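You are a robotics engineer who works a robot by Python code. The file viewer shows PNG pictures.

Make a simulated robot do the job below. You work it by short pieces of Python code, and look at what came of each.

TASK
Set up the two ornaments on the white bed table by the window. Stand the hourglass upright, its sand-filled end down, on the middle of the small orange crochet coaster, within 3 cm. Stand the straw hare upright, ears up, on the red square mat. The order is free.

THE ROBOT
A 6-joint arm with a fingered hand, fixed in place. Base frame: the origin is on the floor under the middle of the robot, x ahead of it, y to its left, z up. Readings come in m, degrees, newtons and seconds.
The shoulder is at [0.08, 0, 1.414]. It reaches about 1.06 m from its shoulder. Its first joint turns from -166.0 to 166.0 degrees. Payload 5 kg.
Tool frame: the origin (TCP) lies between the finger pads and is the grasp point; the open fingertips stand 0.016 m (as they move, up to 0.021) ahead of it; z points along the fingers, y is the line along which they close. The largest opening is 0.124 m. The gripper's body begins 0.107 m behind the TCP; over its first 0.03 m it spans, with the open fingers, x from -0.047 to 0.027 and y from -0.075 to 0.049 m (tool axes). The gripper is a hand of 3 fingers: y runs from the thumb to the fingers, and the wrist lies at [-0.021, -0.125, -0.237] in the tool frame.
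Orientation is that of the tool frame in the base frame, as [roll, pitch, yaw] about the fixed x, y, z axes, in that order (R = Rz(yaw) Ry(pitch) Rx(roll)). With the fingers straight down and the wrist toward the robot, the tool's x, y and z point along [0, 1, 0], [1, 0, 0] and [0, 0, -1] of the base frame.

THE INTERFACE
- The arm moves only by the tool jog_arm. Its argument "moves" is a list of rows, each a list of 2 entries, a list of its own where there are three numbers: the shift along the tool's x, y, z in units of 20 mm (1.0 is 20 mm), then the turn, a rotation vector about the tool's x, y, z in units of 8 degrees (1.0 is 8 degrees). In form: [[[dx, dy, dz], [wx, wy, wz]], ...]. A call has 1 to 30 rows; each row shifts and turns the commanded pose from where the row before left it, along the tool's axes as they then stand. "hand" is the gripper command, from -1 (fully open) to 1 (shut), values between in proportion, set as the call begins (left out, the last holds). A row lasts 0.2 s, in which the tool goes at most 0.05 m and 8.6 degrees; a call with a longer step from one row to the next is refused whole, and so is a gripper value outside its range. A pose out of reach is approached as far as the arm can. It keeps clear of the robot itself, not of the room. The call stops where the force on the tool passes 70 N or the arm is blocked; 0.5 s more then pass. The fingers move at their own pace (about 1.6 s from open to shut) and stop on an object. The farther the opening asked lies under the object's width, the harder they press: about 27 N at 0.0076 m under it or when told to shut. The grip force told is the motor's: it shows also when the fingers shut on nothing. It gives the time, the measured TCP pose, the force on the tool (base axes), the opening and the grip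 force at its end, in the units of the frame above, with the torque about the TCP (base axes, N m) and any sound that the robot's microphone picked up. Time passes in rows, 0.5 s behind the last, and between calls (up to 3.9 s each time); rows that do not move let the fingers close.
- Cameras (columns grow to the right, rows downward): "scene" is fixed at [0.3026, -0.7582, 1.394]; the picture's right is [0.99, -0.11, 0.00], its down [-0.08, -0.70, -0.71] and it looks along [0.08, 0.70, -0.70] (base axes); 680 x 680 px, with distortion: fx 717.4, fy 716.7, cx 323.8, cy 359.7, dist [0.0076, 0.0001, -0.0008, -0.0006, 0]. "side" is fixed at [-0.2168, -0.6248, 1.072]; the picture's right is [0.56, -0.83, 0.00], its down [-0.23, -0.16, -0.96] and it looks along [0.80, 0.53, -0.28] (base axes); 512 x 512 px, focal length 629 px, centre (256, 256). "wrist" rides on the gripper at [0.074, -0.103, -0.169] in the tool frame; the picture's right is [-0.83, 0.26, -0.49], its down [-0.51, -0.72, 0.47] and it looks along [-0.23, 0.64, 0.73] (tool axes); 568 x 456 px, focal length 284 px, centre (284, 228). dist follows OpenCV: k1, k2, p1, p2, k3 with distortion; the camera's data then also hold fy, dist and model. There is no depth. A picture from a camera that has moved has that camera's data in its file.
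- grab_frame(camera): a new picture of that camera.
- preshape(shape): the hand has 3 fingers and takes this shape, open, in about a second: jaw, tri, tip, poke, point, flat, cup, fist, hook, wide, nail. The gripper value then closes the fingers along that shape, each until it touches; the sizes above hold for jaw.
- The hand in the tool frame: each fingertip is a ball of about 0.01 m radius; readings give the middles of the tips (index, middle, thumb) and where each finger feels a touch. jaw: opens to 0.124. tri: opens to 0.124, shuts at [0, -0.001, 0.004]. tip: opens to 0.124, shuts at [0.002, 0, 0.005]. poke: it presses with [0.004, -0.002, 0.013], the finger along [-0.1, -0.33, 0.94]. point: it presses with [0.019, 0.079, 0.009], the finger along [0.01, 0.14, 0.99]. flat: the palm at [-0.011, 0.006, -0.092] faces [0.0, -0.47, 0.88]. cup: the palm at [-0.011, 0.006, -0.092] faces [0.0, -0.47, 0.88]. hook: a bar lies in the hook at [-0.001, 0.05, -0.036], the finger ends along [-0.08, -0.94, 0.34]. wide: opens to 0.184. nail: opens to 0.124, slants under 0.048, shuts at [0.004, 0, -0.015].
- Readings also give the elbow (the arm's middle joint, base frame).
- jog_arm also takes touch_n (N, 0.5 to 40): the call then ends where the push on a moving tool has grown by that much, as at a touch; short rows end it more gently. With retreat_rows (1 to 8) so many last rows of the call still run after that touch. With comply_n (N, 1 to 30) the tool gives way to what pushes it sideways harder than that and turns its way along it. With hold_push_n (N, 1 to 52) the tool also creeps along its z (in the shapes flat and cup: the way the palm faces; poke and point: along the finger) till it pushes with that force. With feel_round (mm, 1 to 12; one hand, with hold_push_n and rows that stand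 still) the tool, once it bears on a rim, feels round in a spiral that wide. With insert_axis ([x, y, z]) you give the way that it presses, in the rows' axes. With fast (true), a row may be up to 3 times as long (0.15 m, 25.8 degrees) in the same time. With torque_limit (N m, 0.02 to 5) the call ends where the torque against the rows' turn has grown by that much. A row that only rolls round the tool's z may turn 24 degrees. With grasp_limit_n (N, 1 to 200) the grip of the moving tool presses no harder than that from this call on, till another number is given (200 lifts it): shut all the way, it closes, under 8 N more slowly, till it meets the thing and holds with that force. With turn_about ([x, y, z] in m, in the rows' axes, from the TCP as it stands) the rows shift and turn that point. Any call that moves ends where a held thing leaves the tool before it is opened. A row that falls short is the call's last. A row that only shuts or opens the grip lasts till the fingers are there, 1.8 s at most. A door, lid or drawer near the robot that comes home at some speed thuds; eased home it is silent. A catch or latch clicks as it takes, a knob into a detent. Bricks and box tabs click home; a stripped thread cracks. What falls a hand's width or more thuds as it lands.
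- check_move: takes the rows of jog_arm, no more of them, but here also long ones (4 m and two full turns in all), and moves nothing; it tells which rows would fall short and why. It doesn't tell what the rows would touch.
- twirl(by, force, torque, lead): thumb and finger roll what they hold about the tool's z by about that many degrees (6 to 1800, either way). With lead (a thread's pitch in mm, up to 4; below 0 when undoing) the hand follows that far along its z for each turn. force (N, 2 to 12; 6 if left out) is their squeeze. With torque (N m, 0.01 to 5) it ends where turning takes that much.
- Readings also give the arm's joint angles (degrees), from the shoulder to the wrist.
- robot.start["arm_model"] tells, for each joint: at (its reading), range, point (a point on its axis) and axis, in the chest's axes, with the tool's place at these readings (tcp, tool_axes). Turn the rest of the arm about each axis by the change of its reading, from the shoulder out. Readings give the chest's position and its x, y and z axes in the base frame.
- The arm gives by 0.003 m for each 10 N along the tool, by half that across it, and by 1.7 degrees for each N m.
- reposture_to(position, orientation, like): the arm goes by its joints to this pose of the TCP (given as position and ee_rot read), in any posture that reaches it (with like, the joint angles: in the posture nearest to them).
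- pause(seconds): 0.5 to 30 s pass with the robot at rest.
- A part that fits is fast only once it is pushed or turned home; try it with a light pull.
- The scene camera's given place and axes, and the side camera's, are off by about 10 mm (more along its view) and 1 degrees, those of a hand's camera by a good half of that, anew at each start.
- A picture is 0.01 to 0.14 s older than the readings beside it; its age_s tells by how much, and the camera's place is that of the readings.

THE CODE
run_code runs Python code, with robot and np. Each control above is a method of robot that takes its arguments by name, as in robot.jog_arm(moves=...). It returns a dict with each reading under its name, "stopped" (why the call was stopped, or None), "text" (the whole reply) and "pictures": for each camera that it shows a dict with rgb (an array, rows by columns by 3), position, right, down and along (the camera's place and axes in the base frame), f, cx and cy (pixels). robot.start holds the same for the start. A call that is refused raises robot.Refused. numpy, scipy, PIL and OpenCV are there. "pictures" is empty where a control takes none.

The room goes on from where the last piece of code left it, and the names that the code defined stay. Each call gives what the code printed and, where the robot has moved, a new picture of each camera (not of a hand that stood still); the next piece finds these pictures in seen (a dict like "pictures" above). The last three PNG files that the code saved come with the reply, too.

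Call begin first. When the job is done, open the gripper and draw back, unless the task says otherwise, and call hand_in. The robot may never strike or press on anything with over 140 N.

Request:
begin()

```text
The code runs in /workdir/runs/start0.
time_s: 0.0
position: [0.5328, 0.0715, 0.9809]
ee_rot: [-180.0, 0.1, 90.1]
ft_force: [-0.7, -0.4, -0.6]
torque: [0.0, 0.0, -0.01]
gripper_width: 0.1237
finger_force: 0.0
shape: jaw
fingertips: [[0.0096, 0.0708, 0.0042], [-0.0151, 0.072, 0.0054], [-0.0003, -0.0725, 0.0017]]
joint angles: [-8.6, -0.7, 0.0, 133.4, -5.2, -96.1, 6.3]
elbow: [0.1161, 0.0076, 1.0006]
chest position: [-0.0008, 0.0006, 1.4128]
chest axes: [[1.0, 0.0, 0.0], [0.0, 1.0, 0.0], [0.0, 0.0, 1.0]]
at 0 s; pictures: scene, wrist, side
```

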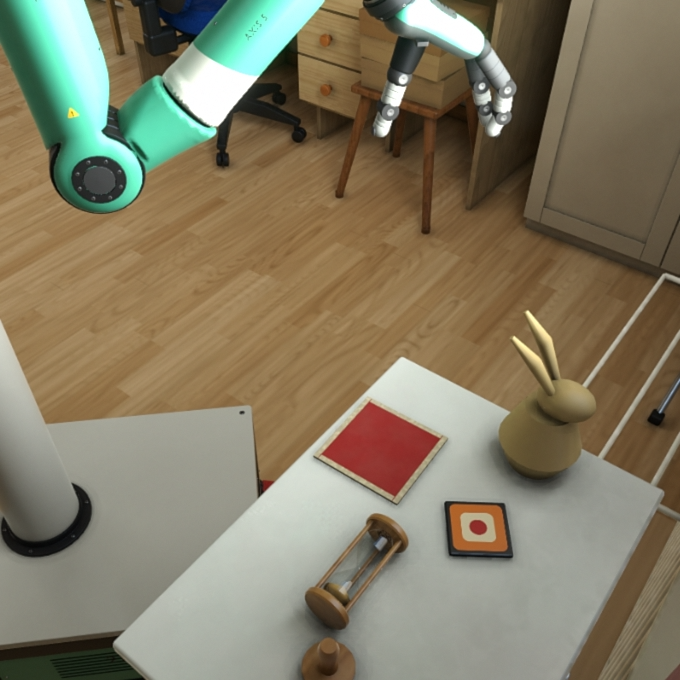

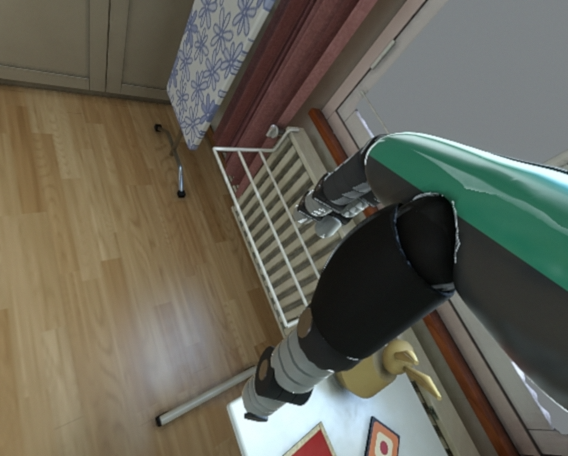

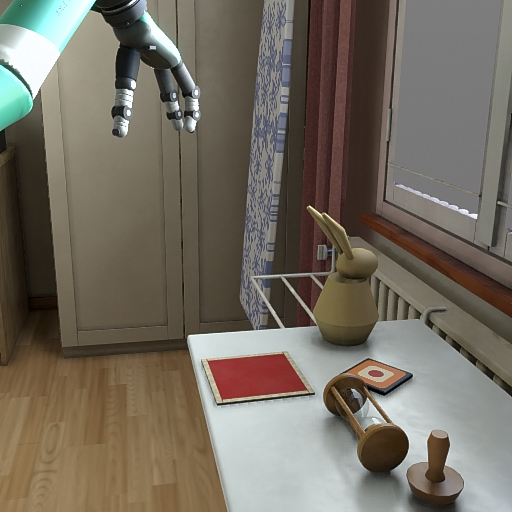

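```python
import numpy as np, cv2
from PIL import Image
s=robot.start
for k,v in s.items():
    if k not in('pictures',): print(k, v)
for n,p in s['pictures'].items():
    print(n,{k:v for k,v in p.items() if k!='rgb'})
def crop(p,box,sc,name):
    im=Image.fromarray(p['rgb']).crop(box)
    im=im.resize((int(im.width*sc),int(im.height*sc)),Image.BICUBIC); im.save(name)
crop(s['pictures']['scene'],(280,480,440,680),5,'a.png')
crop(s['pictures']['side'],(300,340,480,512),5,'b.png')
crop(s['pictures']['scene'],(420,290,680,580),3.5,'c.png')
```

```text
stopped None
text time_s: 0.0
position: [0.5328, 0.0715, 0.9809]
ee_rot: [-180.0, 0.1, 90.1]
ft_force: [-0.7, -0.4, -0.6]
torque: [0.0, 0.0, -0.01]
gripper_width: 0.1237
finger_force: 0.0
shape: jaw
fingertips: [[0.0096, 0.0708, 0.0042], [-0.0151, 0.072, 0.0054], [-0.0003, -0.0725, 0.0017]]
joint angles: [-8.6, -0.7, 0.0, 133.4, -5.2, -96.1, 6.3]
elbow: [0.1161, 0.0076, 1.0006]
chest position: [-0.0008, 0.0006, 1.4128]
chest axes: [[1.0, 0.0, 0.0], [0.0, 1.0, 0.0], [0.0, 0.0, 1.0]]
time_s 0.0
position [0.5328, 0.0715, 0.9809]
ee_rot [-180.0, 0.1, 90.1]
ft_force [-0.7, -0.4, -0.6]
torque [0.0, 0.0, -0.01]
gripper_width 0.1237
finger_force 0.0
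shape jaw
fingertips [[0.0096, 0.0708, 0.0042], [-0.0151, 0.072, 0.0054], [-0.0003, -0.0725, 0.0017]]
joint angles [-8.6, -0.7, 0.0, 133.4, -5.2, -96.1, 6.3]
elbow [0.1161, 0.0076, 1.0006]
chest position [-0.0008, 0.0006, 1.4128]
chest axes [[1.0, 0.0, 0.0], [0.0, 1.0, 0.0], [0.0, 0.0, 1.0]]
arm_model {'at': [-8.58, -0.65, 0.0, 133.44, -5.19, -96.07, 6.32], 'range': [[-164.0, 164.0], [-66.0, 124.0], [0.0, 0.0], [2.0, 147.0], [-164.0, 164.0], [-115.0, 55.0], [-172.0, 172.0]], 'point': [[0.08, 0.0, 0.1069], [0.08, 0.0, 0.0002], [0.0786, -0.0002, -0.1243], [0.1145, 0.0052, -0.4152], [0.2266, 0.0221, -0.3643], [0.4082, 0.0495, -0.1943], [0.4503, 0.0495, -0.2503]], 'axis': [[0.0, 0.0, -1.0], [0.1492, -0.9888, 0.0], [0.0, 0.0, 0.0], [0.1492, -0.9888, 0.0], [0.7257, 0.1095, 0.6792], [0.0879, -0.9939, 0.0663], [0.6018, -0.0001, -0.7987]], 'slides': [False, False, False, False, False, False, False], 'tcp': [0.533, 0.0709, -0.4318], 'tool_axes': [[0.0, 1.0, 0.0], [1.0, 0.0, 0.0], [0.0, 0.0, -1.0]]}
scene {'position': array([ 0.3026, -0.7582,  1.394 ]), 'right': array([ 0.9938, -0.1108,  0.    ]), 'down': array([-0.0781, -0.7005, -0.7094]), 'along': array([ 0.0786,  0.705 , -0.7048]), 'f': 717.4, 'cx': 323.8, 'cy': 359.7, 'fy': 716.7, 'dist': array([ 0.0076,  0.0001, -0.0008, -0.0006,  0.    ]), 'model': 'radial', 'age_s': 0.077}
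wrist {'position': array([0.4298, 0.1446, 1.1513]), 'right': array([ 0.2612, -0.8298,  0.4931]), 'down': array([-0.7215, -0.5072, -0.4713]), 'along': array([ 0.6413, -0.2327, -0.7311]), 'f': 283.6, 'cx': 284.0, 'cy': 228.0, 'age_s': 0.073}
side {'position': array([-0.2168, -0.6248,  1.072 ]), 'right': array([ 0.5561, -0.8311,  0.    ]), 'down': array([-0.2332, -0.156 , -0.9598]), 'along': array([ 0.7978,  0.5337, -0.2805]), 'f': 629.1, 'cx': 256.0, 'cy': 256.0, 'age_s': 0.095}
at 0 s; pictures: a.png, b.png, c.png
```

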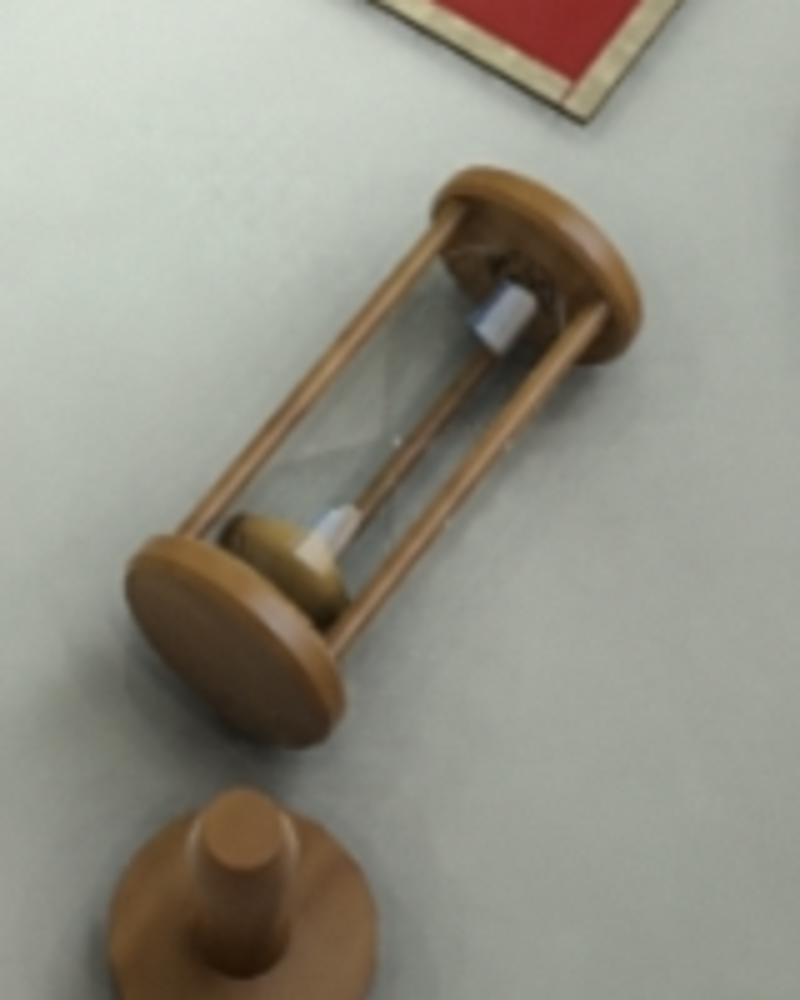

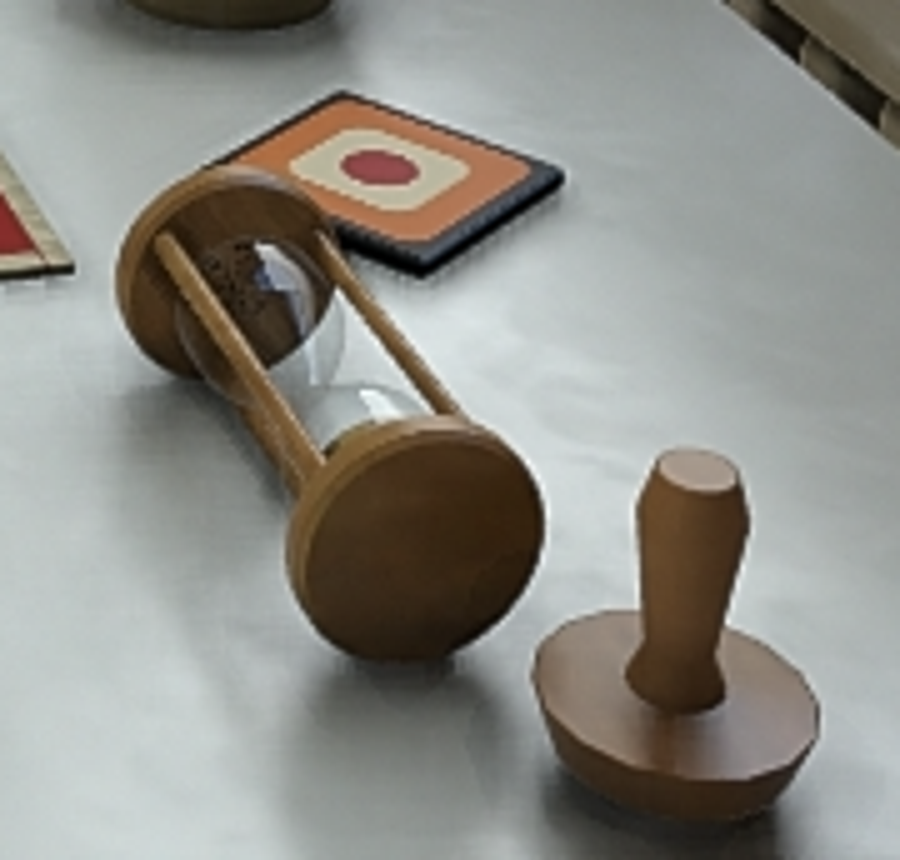

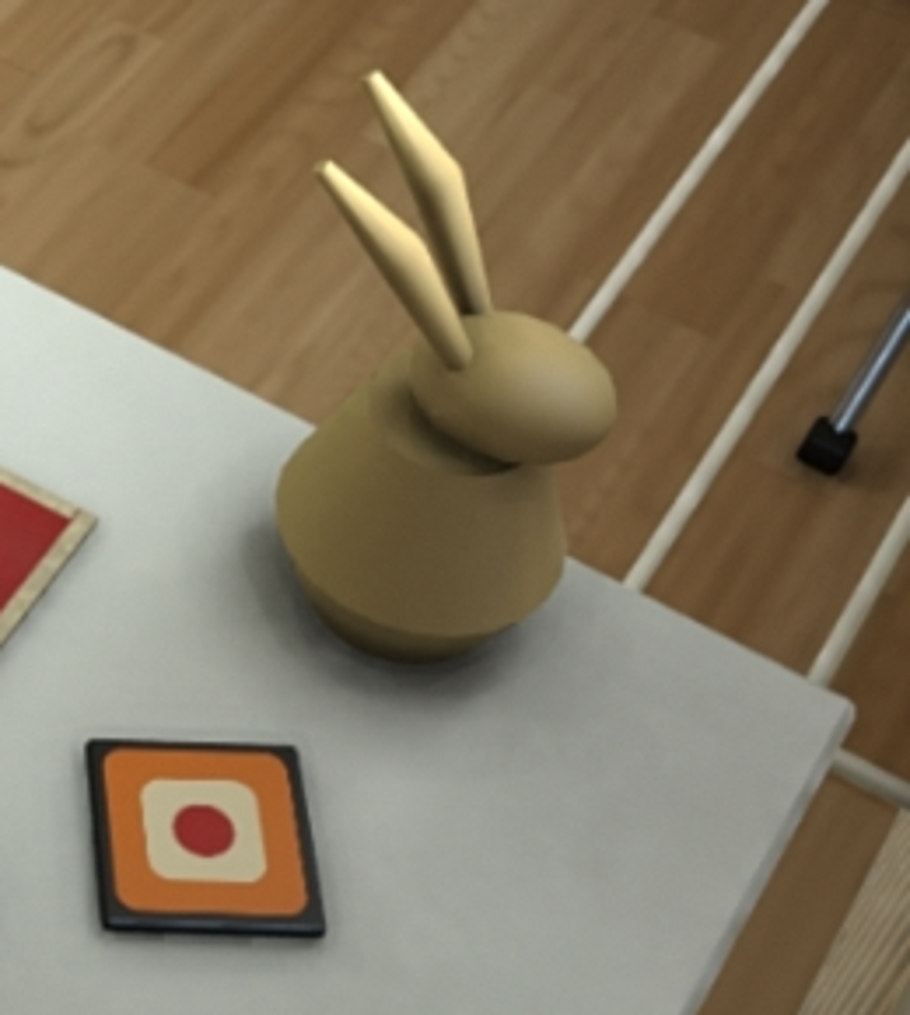

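```python
from scipy.spatial.transform import Rotation as Rot
P0=s['pictures']
def cropg(p,box,sc,name,step=10):
    im=Image.fromarray(p['rgb']).crop(box)
    im=np.array(im.resize((int(im.width*sc),int(im.height*sc)),Image.BICUBIC)).copy()
    for x in range((box[0]//step+1)*step,box[2],step):
        X=int((x-box[0]+0.5)*sc); cv2.line(im,(X,0),(X,8),(255,255,0),1)
        if x%(2*step)==0: cv2.putText(im,str(x),(X-12,20),0,0.4,(255,255,0),1)
    for y in range((box[1]//step+1)*step,box[3],step):
        Y=int((y-box[1]+0.5)*sc); cv2.line(im,(0,Y),(8,Y),(255,255,0),1)
        if y%(2*step)==0: cv2.putText(im,str(y),(10,Y+4),0,0.4,(255,255,0),1)
    Image.fromarray(im).save(name)
crop(P0['side'],(180,190,440,420),4,'a.png')
crop(P0['scene'],(300,340,540,570),4,'b.png')
crop(P0['wrist'],(210,320,470,456),4,'c.png')
```

```text
at 0 s; pictures: a.png, b.png, c.png
```

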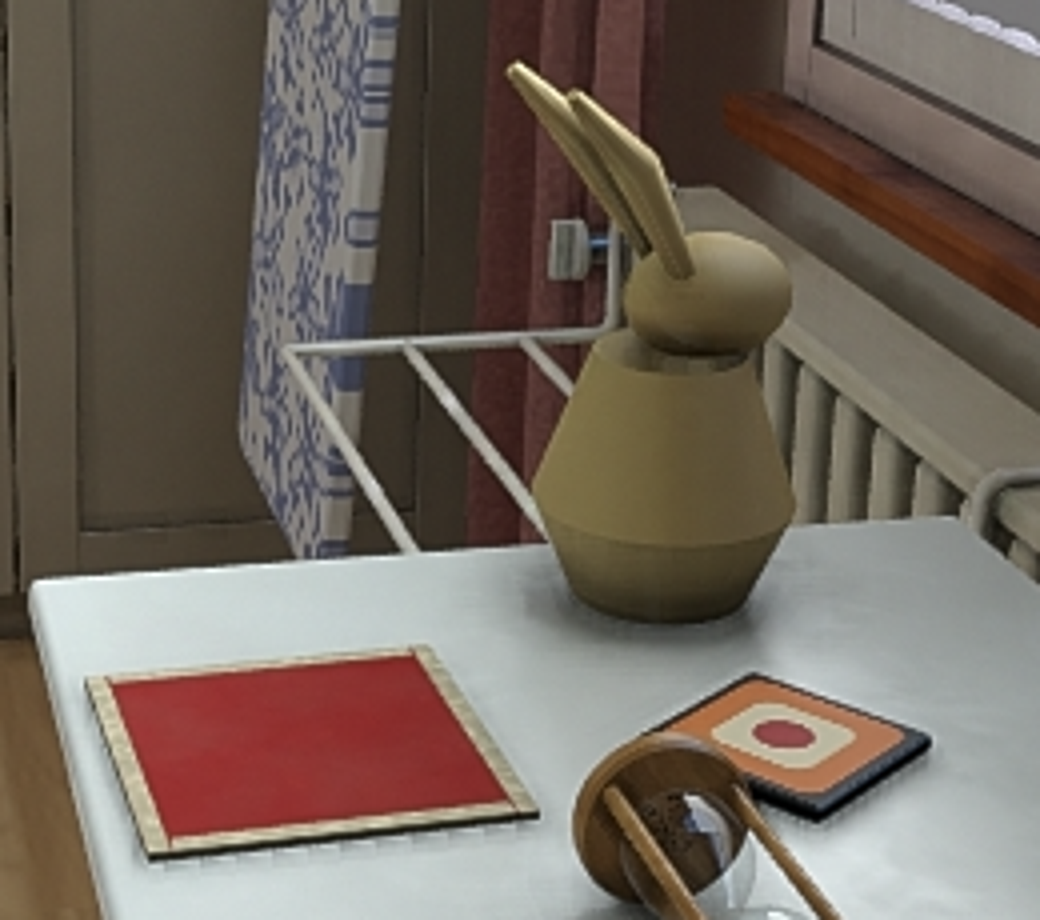

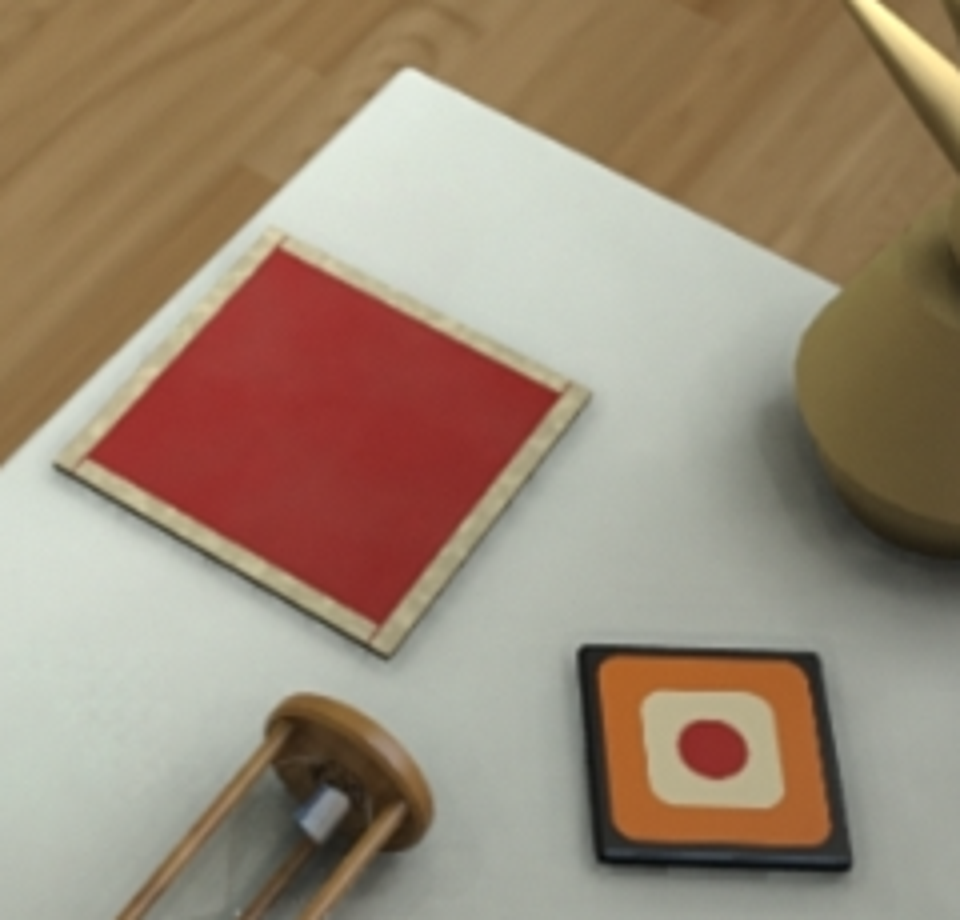

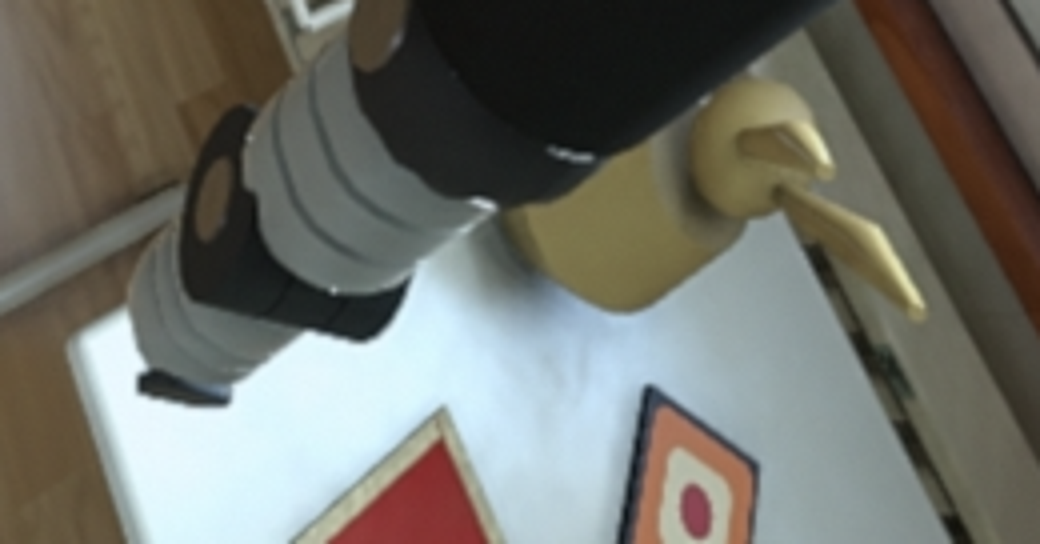

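```python
def ray(p,uv):
    u,v=uv
    fy=p.get('fy',p['f'])
    if 'dist' in p and p['dist'] is not None:
        K=np.array([[p['f'],0,p['cx']],[0,fy,p['cy']],[0,0,1.]])
        x,y=cv2.undistortPoints(np.array([[[u,v]]],float),K,np.array(p['dist'],float))[0,0]
    else: x,y=(u-p['cx'])/p['f'],(v-p['cy'])/fy
    d=x*np.array(p['right'])+y*np.array(p['down'])+np.array(p['along'])
    return np.array(p['position']),d/np.linalg.norm(d)
def proj(p,X):
    X=np.atleast_2d(X)-p['position']
    z=X@p['along']; x=X@p['right']/z; y=X@p['down']/z
    if 'dist' in p and p['dist'] is not None:
        k1,k2,p1,p2,k3=p['dist']; r2=x*x+y*y; r=1+k1*r2+k2*r2**2+k3*r2**3
        x,y=x*r+2*p1*x*y+p2*(r2+2*x*x), y*r+p1*(r2+2*y*y)+2*p2*x*y
    return np.c_[p['f']*x+p['cx'],p.get('fy',p['f'])*y+p['cy']]
def tri(obs):
    A=np.zeros((3,3));b=np.zeros(3);rs=[]
    for p,uv in obs:
        o,d=ray(p,uv);M=np.eye(3)-np.outer(d,d);A+=M;b+=M@o;rs.append((o,M))
    X=np.linalg.solve(A,b)
    return X,[round(float(np.linalg.norm(M@(X-o))),4) for o,M in rs]
def onz(p,uv,z):
    o,d=ray(p,uv);return o+d*(z-o[2])/d[2]
def cp(box,sc,xy): return (box[0]+xy[0]/sc, box[1]+xy[1]/sc)
sa=lambda x,y:cp((180,190),4,(x,y)); sb=lambda x,y:cp((300,340),4,(x,y)); wc=lambda x,y:cp((210,320),4,(x,y)); sc_=lambda x,y:cp((420,290),3.5,(x,y))
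pts={
'mat_fl':dict(side=sa(84,678),scene=sb(275,227)),
'mat_fr':dict(side=sa(427,645),scene=sb(593,393),wrist=wc(443,405)),
'mat_nr':dict(side=sa(539,813),scene=sb(387,655)),
'mat_nl':dict(side=sa(149,853),scene=sb(53,463)),
'coaster':dict(side=sa(784,734),scene=sb(713,749),wrist=wc(696,512)),
'co_fl':dict(side=sa(752,673),scene=sb(820,651),wrist=None),
'co_r':dict(side=sa(931,738),scene=sb(851,860)),
'ear1':dict(side=sa(514,66),scene=sc_(373,74),wrist=wc(826,172)),
'ear2':dict(side=sa(574,95),scene=sc_(324,166),wrist=wc(919,314)),
'tcorner':dict(side=sa(32,582),scene=sb(408,66),wrist=wc(70,340)),
}
np.set_printoptions(precision=4,suppress=True,linewidth=150)
for k,v in pts.items():
    print(k,tri([(P0[c],uv) for c,uv in v.items() if uv and c!='wrist']), tri([(P0[c],uv) for c,uv in v.items() if uv]))
def pose(r): return np.array(r['position']),Rot.from_euler('xyz',r['ee_rot'],degrees=True).as_matrix()
p,R=pose(s)
tips=p+np.array(s['fingertips'])@R.T
for c in P0: print(c,proj(P0[c],tips))
crop(P0['scene'],(360,60,530,150),6,'a.png')
crop(P0['side'],(100,70,210,150),8,'b.png')
```

```text
mat_fl (array([ 0.4362, -0.0983,  0.6656]), [0.0075, 0.0075]) (array([ 0.4362, -0.0983,  0.6656]), [0.0075, 0.0075])
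mat_fr (array([ 0.5275, -0.1869,  0.6681]), [0.0051, 0.0051]) (array([ 0.5228, -0.1897,  0.6709]), [0.005, 0.0065, 0.0037])
mat_nr (array([ 0.4435, -0.279 ,  0.6656]), [0.0033, 0.0033]) (array([ 0.4435, -0.279 ,  0.6656]), [0.0033, 0.0033])
mat_nl (array([ 0.3504, -0.1919,  0.6649]), [0.0063, 0.0063]) (array([ 0.3504, -0.1919,  0.6649]), [0.0063, 0.0063])
coaster (array([ 0.5303, -0.3264,  0.6717]), [0.0023, 0.0023]) (array([ 0.5238, -0.3294,  0.676 ]), [0.0024, 0.0055, 0.0044])
co_fl (array([ 0.5713, -0.2963,  0.6704]), [0.0023, 0.0023]) (array([ 0.5713, -0.2963,  0.6704]), [0.0023, 0.0023])
co_r (array([ 0.5598, -0.3667,  0.6703]), [0.0006, 0.0006]) (array([ 0.5598, -0.3667,  0.6703]), [0.0006, 0.0006])
ear1 (array([ 0.5903, -0.1833,  0.8771]), [0.0052, 0.0052]) (array([ 0.59  , -0.183 ,  0.8766]), [0.0053, 0.0052, 0.001])
ear2 (array([ 0.5627, -0.2227,  0.8763]), [0.0048, 0.0048]) (array([ 0.5611, -0.2234,  0.8766]), [0.0049, 0.0049, 0.0015])
tcorner (array([ 0.4971, -0.023 ,  0.6632]), [0.0075, 0.0075]) (array([ 0.4941, -0.0237,  0.6637]), [0.007, 0.0086, 0.0042])
scene [[486.5483 110.6277]
 [492.7425 120.5373]
 [376.1213 118.3912]]
wrist [[297.2769 215.779 ]
 [318.8839 229.3425]
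 [256.2832 396.2455]]
side [[178.3732 131.1557]
 [190.2527 132.5501]
 [120.5981 136.98  ]]
at 0 s; pictures: a.png, b.png
```

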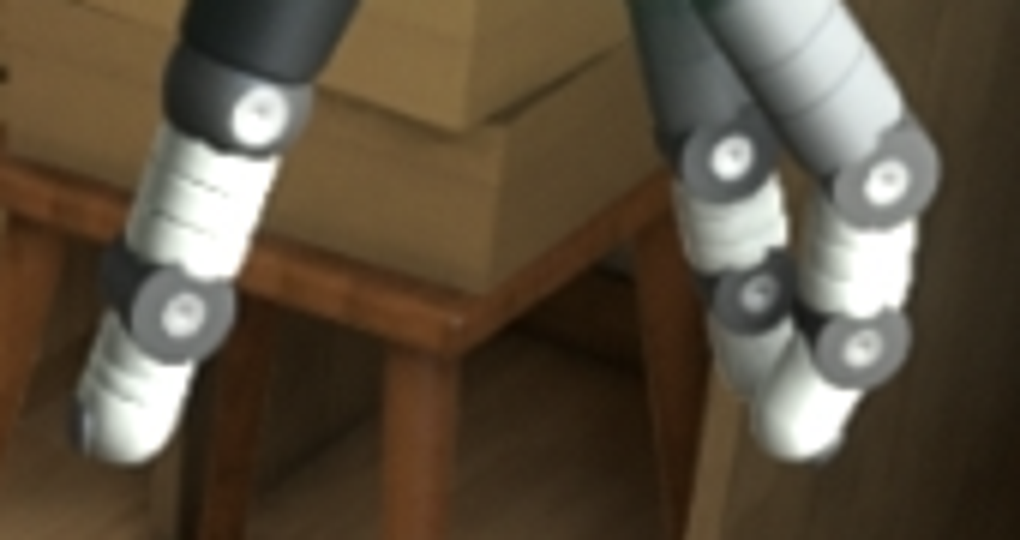

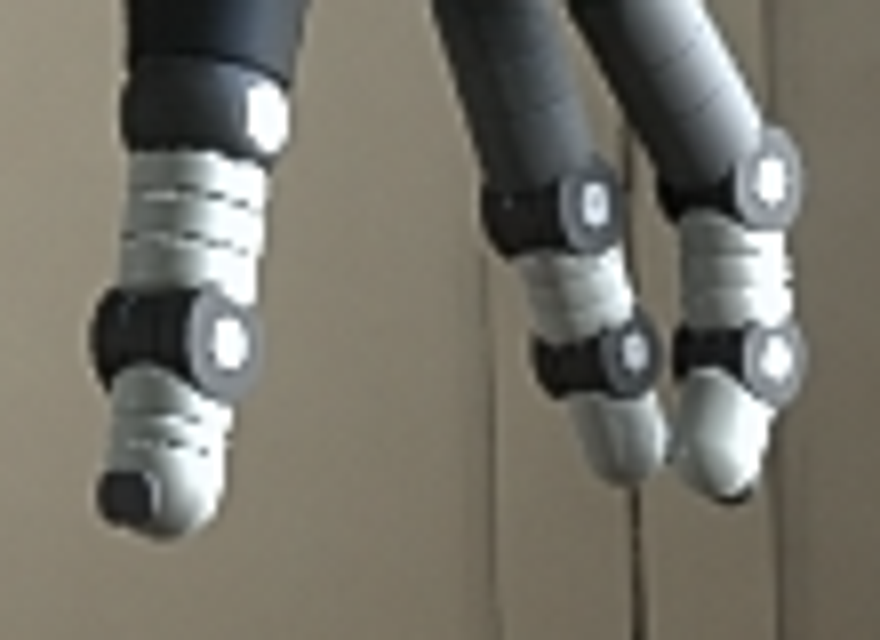

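```python
from scipy.optimize import least_squares
AM=s['arm_model']; CH=np.array(s['chest position'])
JI=[0,1,3,4,5,6]
def fk(q,full=False):
    R=np.eye(3);t=np.zeros(3);ptsj=[];axs=[]
    for i in range(7):
        a=np.array(AM['axis'][i],float);c=np.array(AM['point'][i])
        ptsj.append(R@c+t+CH);axs.append(R@a)
        if i==2: continue
        Ri=Rot.from_rotvec(a/np.linalg.norm(a)*np.radians(q[i]-AM['at'][i])).as_matrix()
        t=t+R@(c-Ri@c);R=R@Ri
    p=R@np.array(AM['tcp'])+t+CH; Rt=R@np.array(AM['tool_axes']).T
    return (p,Rt,np.array(ptsj),np.array(axs)) if full else (p,Rt)
LO=np.array([AM['range'][i][0] for i in JI]);HI=np.array([AM['range'][i][1] for i in JI])
def q7(x): return np.array([x[0],x[1],0,x[2],x[3],x[4],x[5]])
def ik(p,R,q0):
    x0=np.clip(np.array(q0,float)[JI],LO+.01,HI-.01)
    def f(x):
        pp,RR=fk(q7(x));return np.r_[(pp-p)*10,Rot.from_matrix(RR@R.T).as_rotvec()]
    r=least_squares(f,x0,bounds=(LO,HI),x_scale=50,max_nfev=60)
    return q7(r.x),np.linalg.norm(r.fun)
last=s; LOG=[]
def show(r):
    for k in ['stopped','position','ee_rot','ft_force','torque','gripper_width','finger_force','joint angles']:
        print(k,r.get(k),end='; ')
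    print()
    for l in r['text'].split('\n'):
        if not l.startswith(('time_s','position','ee_rot','ft_force','torque:','gripper_width','finger_force','joint angles','chest','elbow','shape')): print('  ',l)
def rows_to(p0,R0,p1,R1,ds=0.025,da=6,n=None):
    rv=Rot.from_matrix(R0.T@R1).as_rotvec()
    if n is None: n=max(1,int(np.ceil(max(np.linalg.norm(p1-p0)/ds,np.degrees(np.linalg.norm(rv))/da))))
    rows=[];R=R0.copy();dR=Rot.from_rotvec(rv/n).as_matrix()
    for i in range(n):
        rows.append([(R.T@(p1-p0)/n/0.02).tolist(),(np.degrees(rv/n)/8).tolist()]);R=R@dR
    return rows
def jog(rows,**kw):
    global last
    for i in range(0,len(rows),30):
        last=robot.jog_arm(moves=rows[i:i+30],**kw)
        if last['stopped']: break
    return last
def goto(p1=None,R1=None,ds=0.025,da=6,quiet=False,**kw):
    p0,R0=pose(last)
    p1=p0 if p1 is None else np.array(p1,float); R1=R0 if R1 is None else R1
    r=jog(rows_to(p0,R0,p1,R1,ds,da),**kw)
    if not quiet: show(r)
    return r
def chk(p1,R1):
    p0,R0=pose(last); return robot.check_move(moves=rows_to(p0,R0,np.array(p1),R1,n=20))['text']
def Rdown(yaw): # y axis heading yaw deg
    c,s_=np.cos(np.radians(yaw)),np.sin(np.radians(yaw))
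    y=np.array([c,s_,0]);z=np.array([0,0,-1.]);return np.c_[np.cross(y,z),y,z]
def snap(tag):
    pics={c:robot.grab_frame(camera=c)['pictures'][c] for c in ['scene','side','wrist']}
    LOG.append(dict(tag=tag,r=last,pics=pics));return pics
LOG.append(dict(tag='start',r=s,pics=P0))
print(fk(s['joint angles'],True))
for yaw in (0,-20,-40,-60):
    print(yaw,ik(np.array([0.40,-0.3,0.92]),Rdown(yaw),s['joint angles']))
print(chk([0.40,-0.3,0.93],Rdown(-40)))
```

```text
(array([0.5317, 0.0715, 0.9802]), array([[-0.0005,  1.    , -0.0021],
       [ 1.    ,  0.0005, -0.0006],
       [-0.0006, -0.0021, -1.    ]]), array([[0.0792, 0.0006, 1.5197],
       [0.0792, 0.0006, 1.413 ],
       [0.0777, 0.0004, 1.2885],
       [0.1133, 0.0058, 0.9976],
       [0.2255, 0.0227, 1.0483],
       [0.4074, 0.0502, 1.218 ],
       [0.4494, 0.0502, 1.1619]]), array([[ 0.    ,  0.    , -1.    ],
       [ 0.1495, -0.9887,  0.    ],
       [ 0.    ,  0.    ,  0.    ],
       [ 0.1495, -0.9887, -0.    ],
       [ 0.7267,  0.1099,  0.678 ],
       [ 0.0882, -0.9939,  0.0665],
       [ 0.6002, -0.0003, -0.7999]]))
0 (array([ 58.6746,   0.4405,   0.    , 121.174 ,  31.3313, -98.7445, -47.4003]), np.float64(1.2931860861494129e-14))
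-20 (array([ 54.791 ,  -4.4715,   0.    , 126.4551,  20.0729, -90.21  , -28.9492]), np.float64(1.3892310015327158e-11))
-40 (array([ 48.2337,  -7.6292,   0.    , 129.5726,   4.9512, -85.24  ,  -7.0061]), np.float64(2.9922255413229013e-15))
-60 (array([ 40.2668,  -8.0583,   0.    , 129.9795, -11.7533, -86.6411,  16.683 ]), np.float64(8.402019288791601e-15))
every row is in reach
fingertips at the last pose, as now bent (base frame): [[0.46, -0.339, 0.926], [0.445, -0.359, 0.925], [0.345, -0.254, 0.928]]
at 0 s; pictures: scene, wrist, side
```

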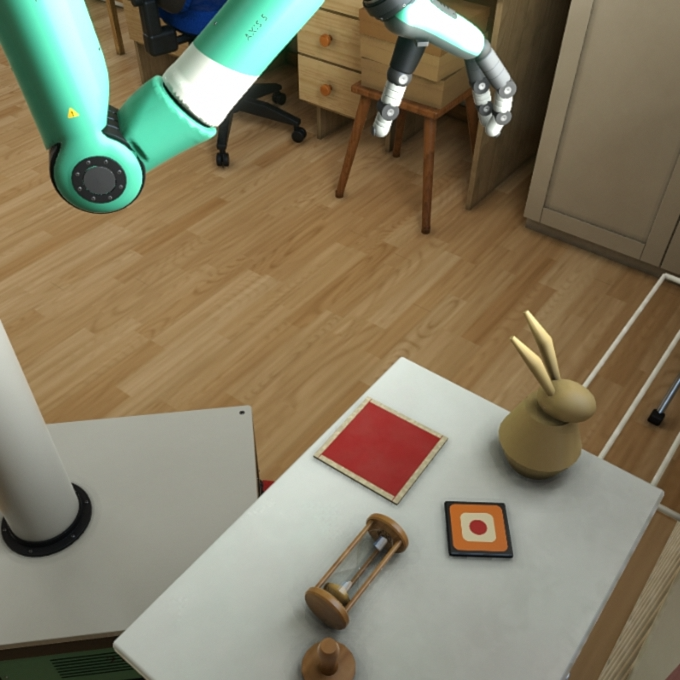

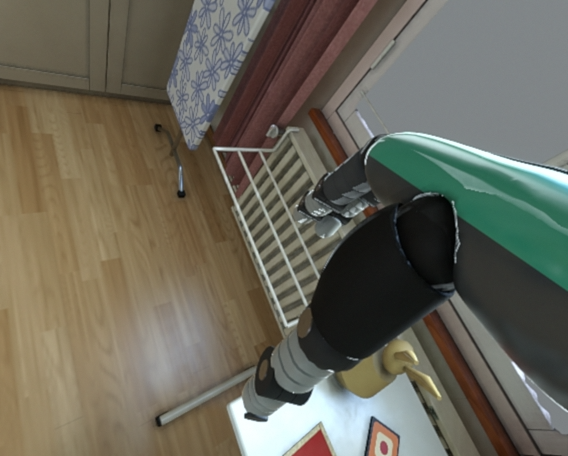

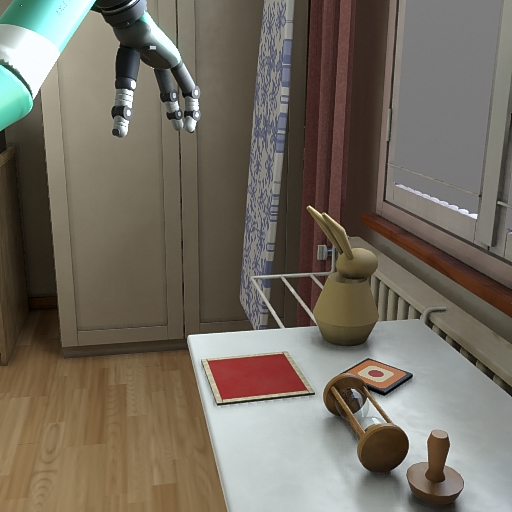

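```python
goto([0.38,-0.25,0.98],Rdown(-40))
goto([0.36,-0.27,0.88],Rdown(-40))
pc=snap('v1')
print(fk(last['joint angles'])[0])
```

```text
stopped None; position [0.3798, -0.2522, 0.9782]; ee_rot [-180.0, -0.2, 50.3]; ft_force [0.1, -0.6, 0.1]; torque [-0.03, 0.01, 0.02]; gripper_width 0.1238; finger_force 0.1; joint angles [44.9, -9.6, 0.0, 142.0, 3.2, -95.7, -3.7]; 
   fingertips: [[0.0096, 0.0708, 0.0042], [-0.0151, 0.072, 0.0054], [-0.0003, -0.0725, 0.0017]]
   joints allow a turn about the tool's z of: [50.0, -50.0]
stopped None; position [0.3598, -0.2673, 0.8815]; ee_rot [-180.0, -0.1, 49.8]; ft_force [0.4, 0.2, 0.4]; torque [-0.01, -0.01, 0.02]; gripper_width 0.1238; finger_force 0.0; joint angles [50.2, -17.4, 0.0, 131.4, 6.2, -77.7, -9.3]; 
   fingertips: [[0.0096, 0.0708, 0.0042], [-0.0151, 0.072, 0.0054], [-0.0003, -0.0725, 0.0017]]
   joints allow a turn about the tool's z of: [80.0, -70.0]
[ 0.3583 -0.2671  0.8807]
at 5 s; pictures: scene, wrist, side
```

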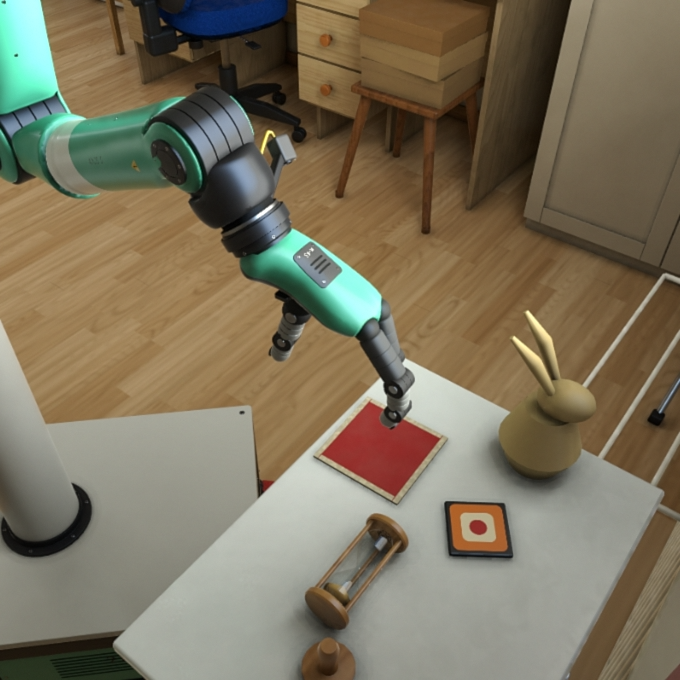

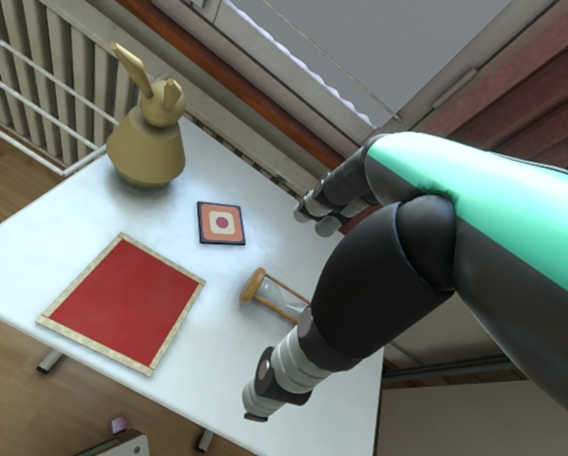

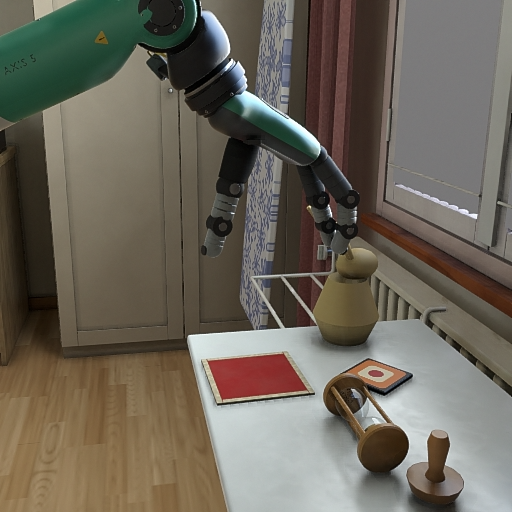

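```python
Z=[[[0,0,0],[0,0,0]]]
def goto(p1=None,R1=None,ds=0.025,da=6,quiet=False,settle=2,**kw):
    p0,R0=pose(last)
    p1=p0 if p1 is None else np.array(p1,float); R1=R0 if R1 is None else R1
    r=jog(rows_to(p0,R0,p1,R1,ds,da)+Z*settle,**kw)
    if not quiet: show(r)
    return r
goto([0.30,-0.41,0.83],Rdown(-40))
pc=snap('v2')
crop(pc['wrist'],(0,100,360,456),3,'a.png')
```

```text
stopped None; position [0.2997, -0.4097, 0.8306]; ee_rot [-180.0, -0.2, 49.8]; ft_force [0.5, 0.2, -0.7]; torque [0.0, 0.02, 0.02]; gripper_width 0.1238; finger_force 0.0; joint angles [72.4, -5.4, 0.0, 112.8, 19.4, -75.9, -31.5]; 
   mean force: [-0.22, -0.45, -0.3]
   fingertips: [[0.0096, 0.0708, 0.0042], [-0.0151, 0.072, 0.0054], [-0.0003, -0.0725, 0.0017]]
   joints allow a turn about the tool's z of: [110.0, -80.0]
at 7 s; pictures: scene, wrist, side, a.png
```

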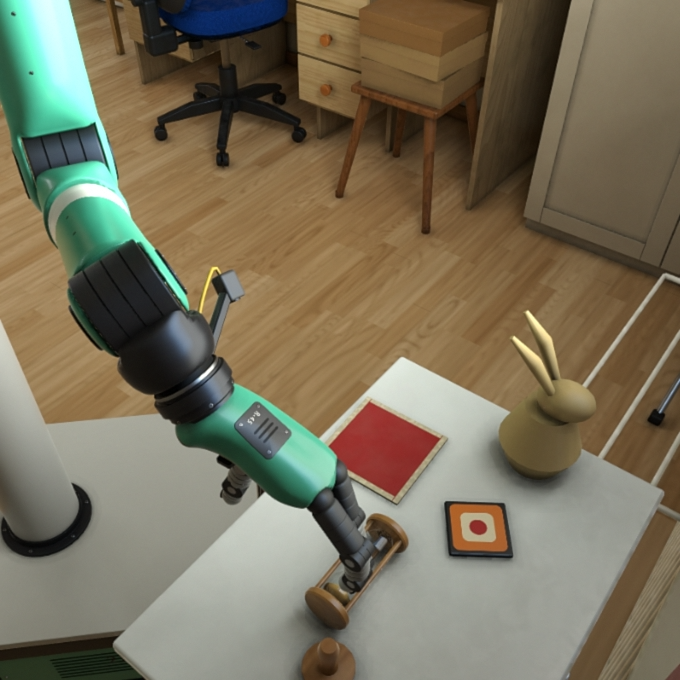

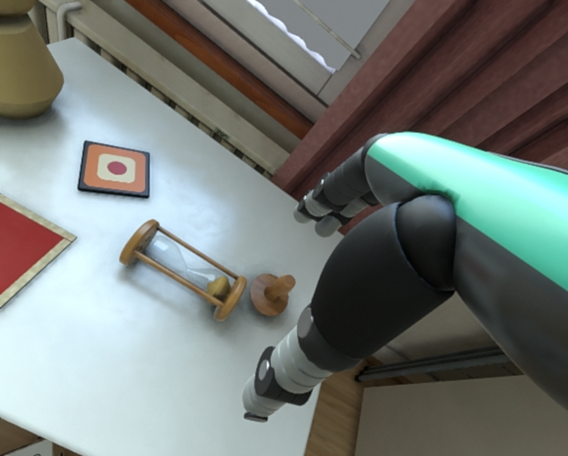

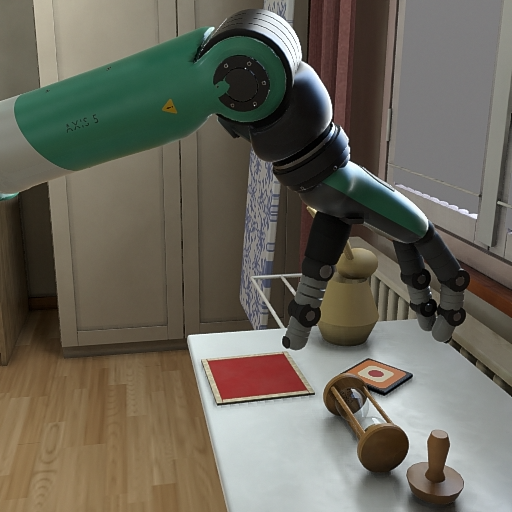

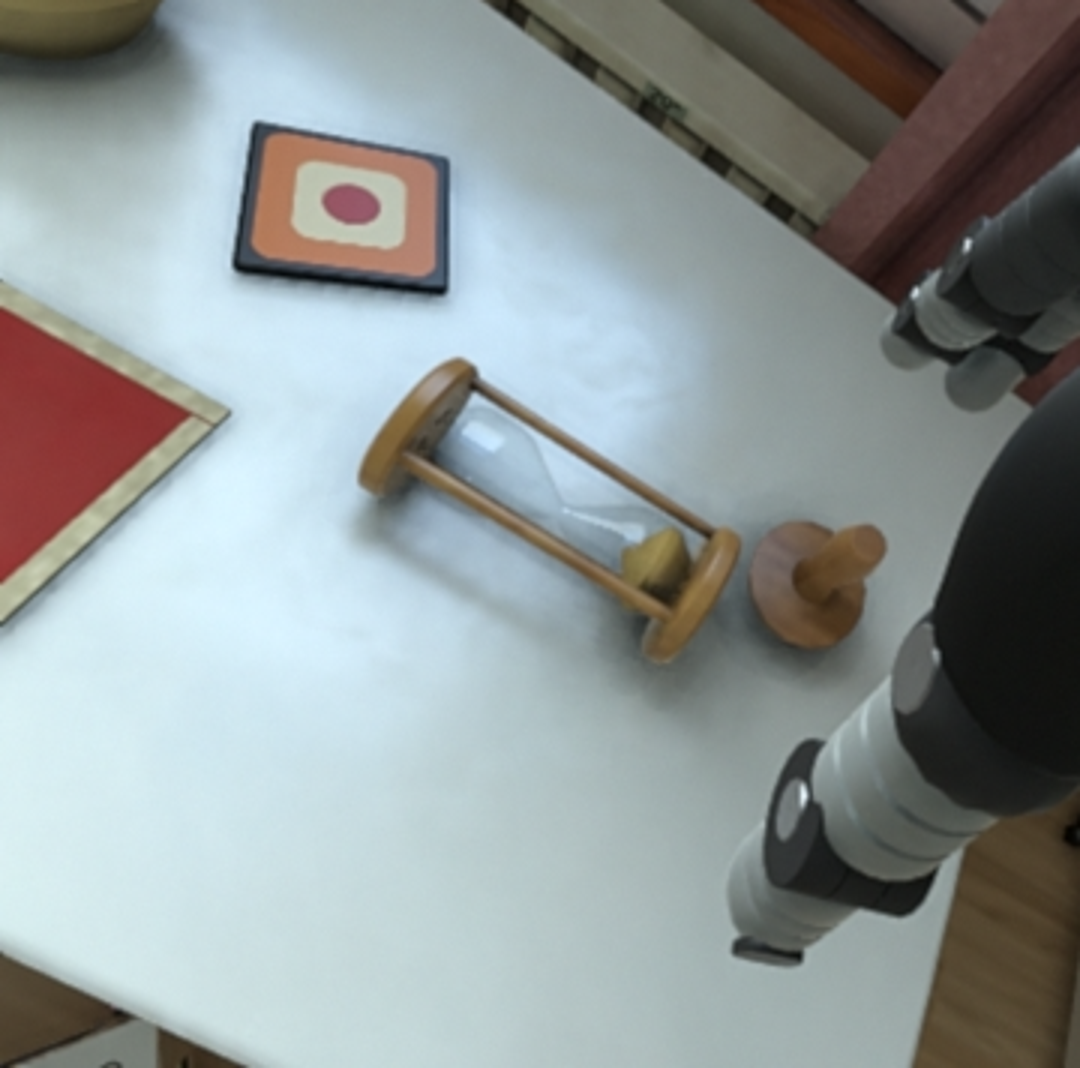

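```python
goto([0.40,-0.40,0.85],Rdown(-75))
pc3=snap('v3')
goto([0.42,-0.27,0.93],Rdown(-30))
pc4=snap('v4')
crop(pc3['wrist'],(0,100,360,456),3,'a.png')
crop(pc4['wrist'],(0,60,360,456),3,'b.png')
crop(LOG[1]['pics']['wrist'],(0,20,360,400),3,'c.png')
```

```text
stopped None; position [0.3993, -0.4, 0.8511]; ee_rot [180.0, 0.2, 15.1]; ft_force [-0.4, -0.1, 0.1]; torque [0.04, 0.02, 0.02]; gripper_width 0.1239; finger_force 0.1; joint angles [47.0, -1.1, 0.0, 111.4, -17.0, -77.1, 26.7]; 
   mean force: [-0.13, -0.07, -0.57]
   fingertips: [[0.0096, 0.0708, 0.0042], [-0.0151, 0.072, 0.0054], [-0.0003, -0.0725, 0.0017]]
   joints allow a turn about the tool's z of: [70.0, -120.0]
stopped None; position [0.4199, -0.2689, 0.9284]; ee_rot [179.9, 0.2, 59.8]; ft_force [0.0, 0.0, -0.4]; torque [0.02, -0.01, 0.02]; gripper_width 0.1239; finger_force 0.2; joint angles [45.3, -7.4, 0.0, 130.9, 8.9, -87.2, -12.7]; 
   mean force: [-0.25, 0.65, 0.19]
   fingertips: [[0.0096, 0.0708, 0.0042], [-0.0151, 0.072, 0.0054], [-0.0003, -0.0725, 0.0017]]
   joints allow a turn about the tool's z of: [80.0, -60.0]
at 11 s; pictures: scene, wrist, side, a.png, b.png, c.png
```

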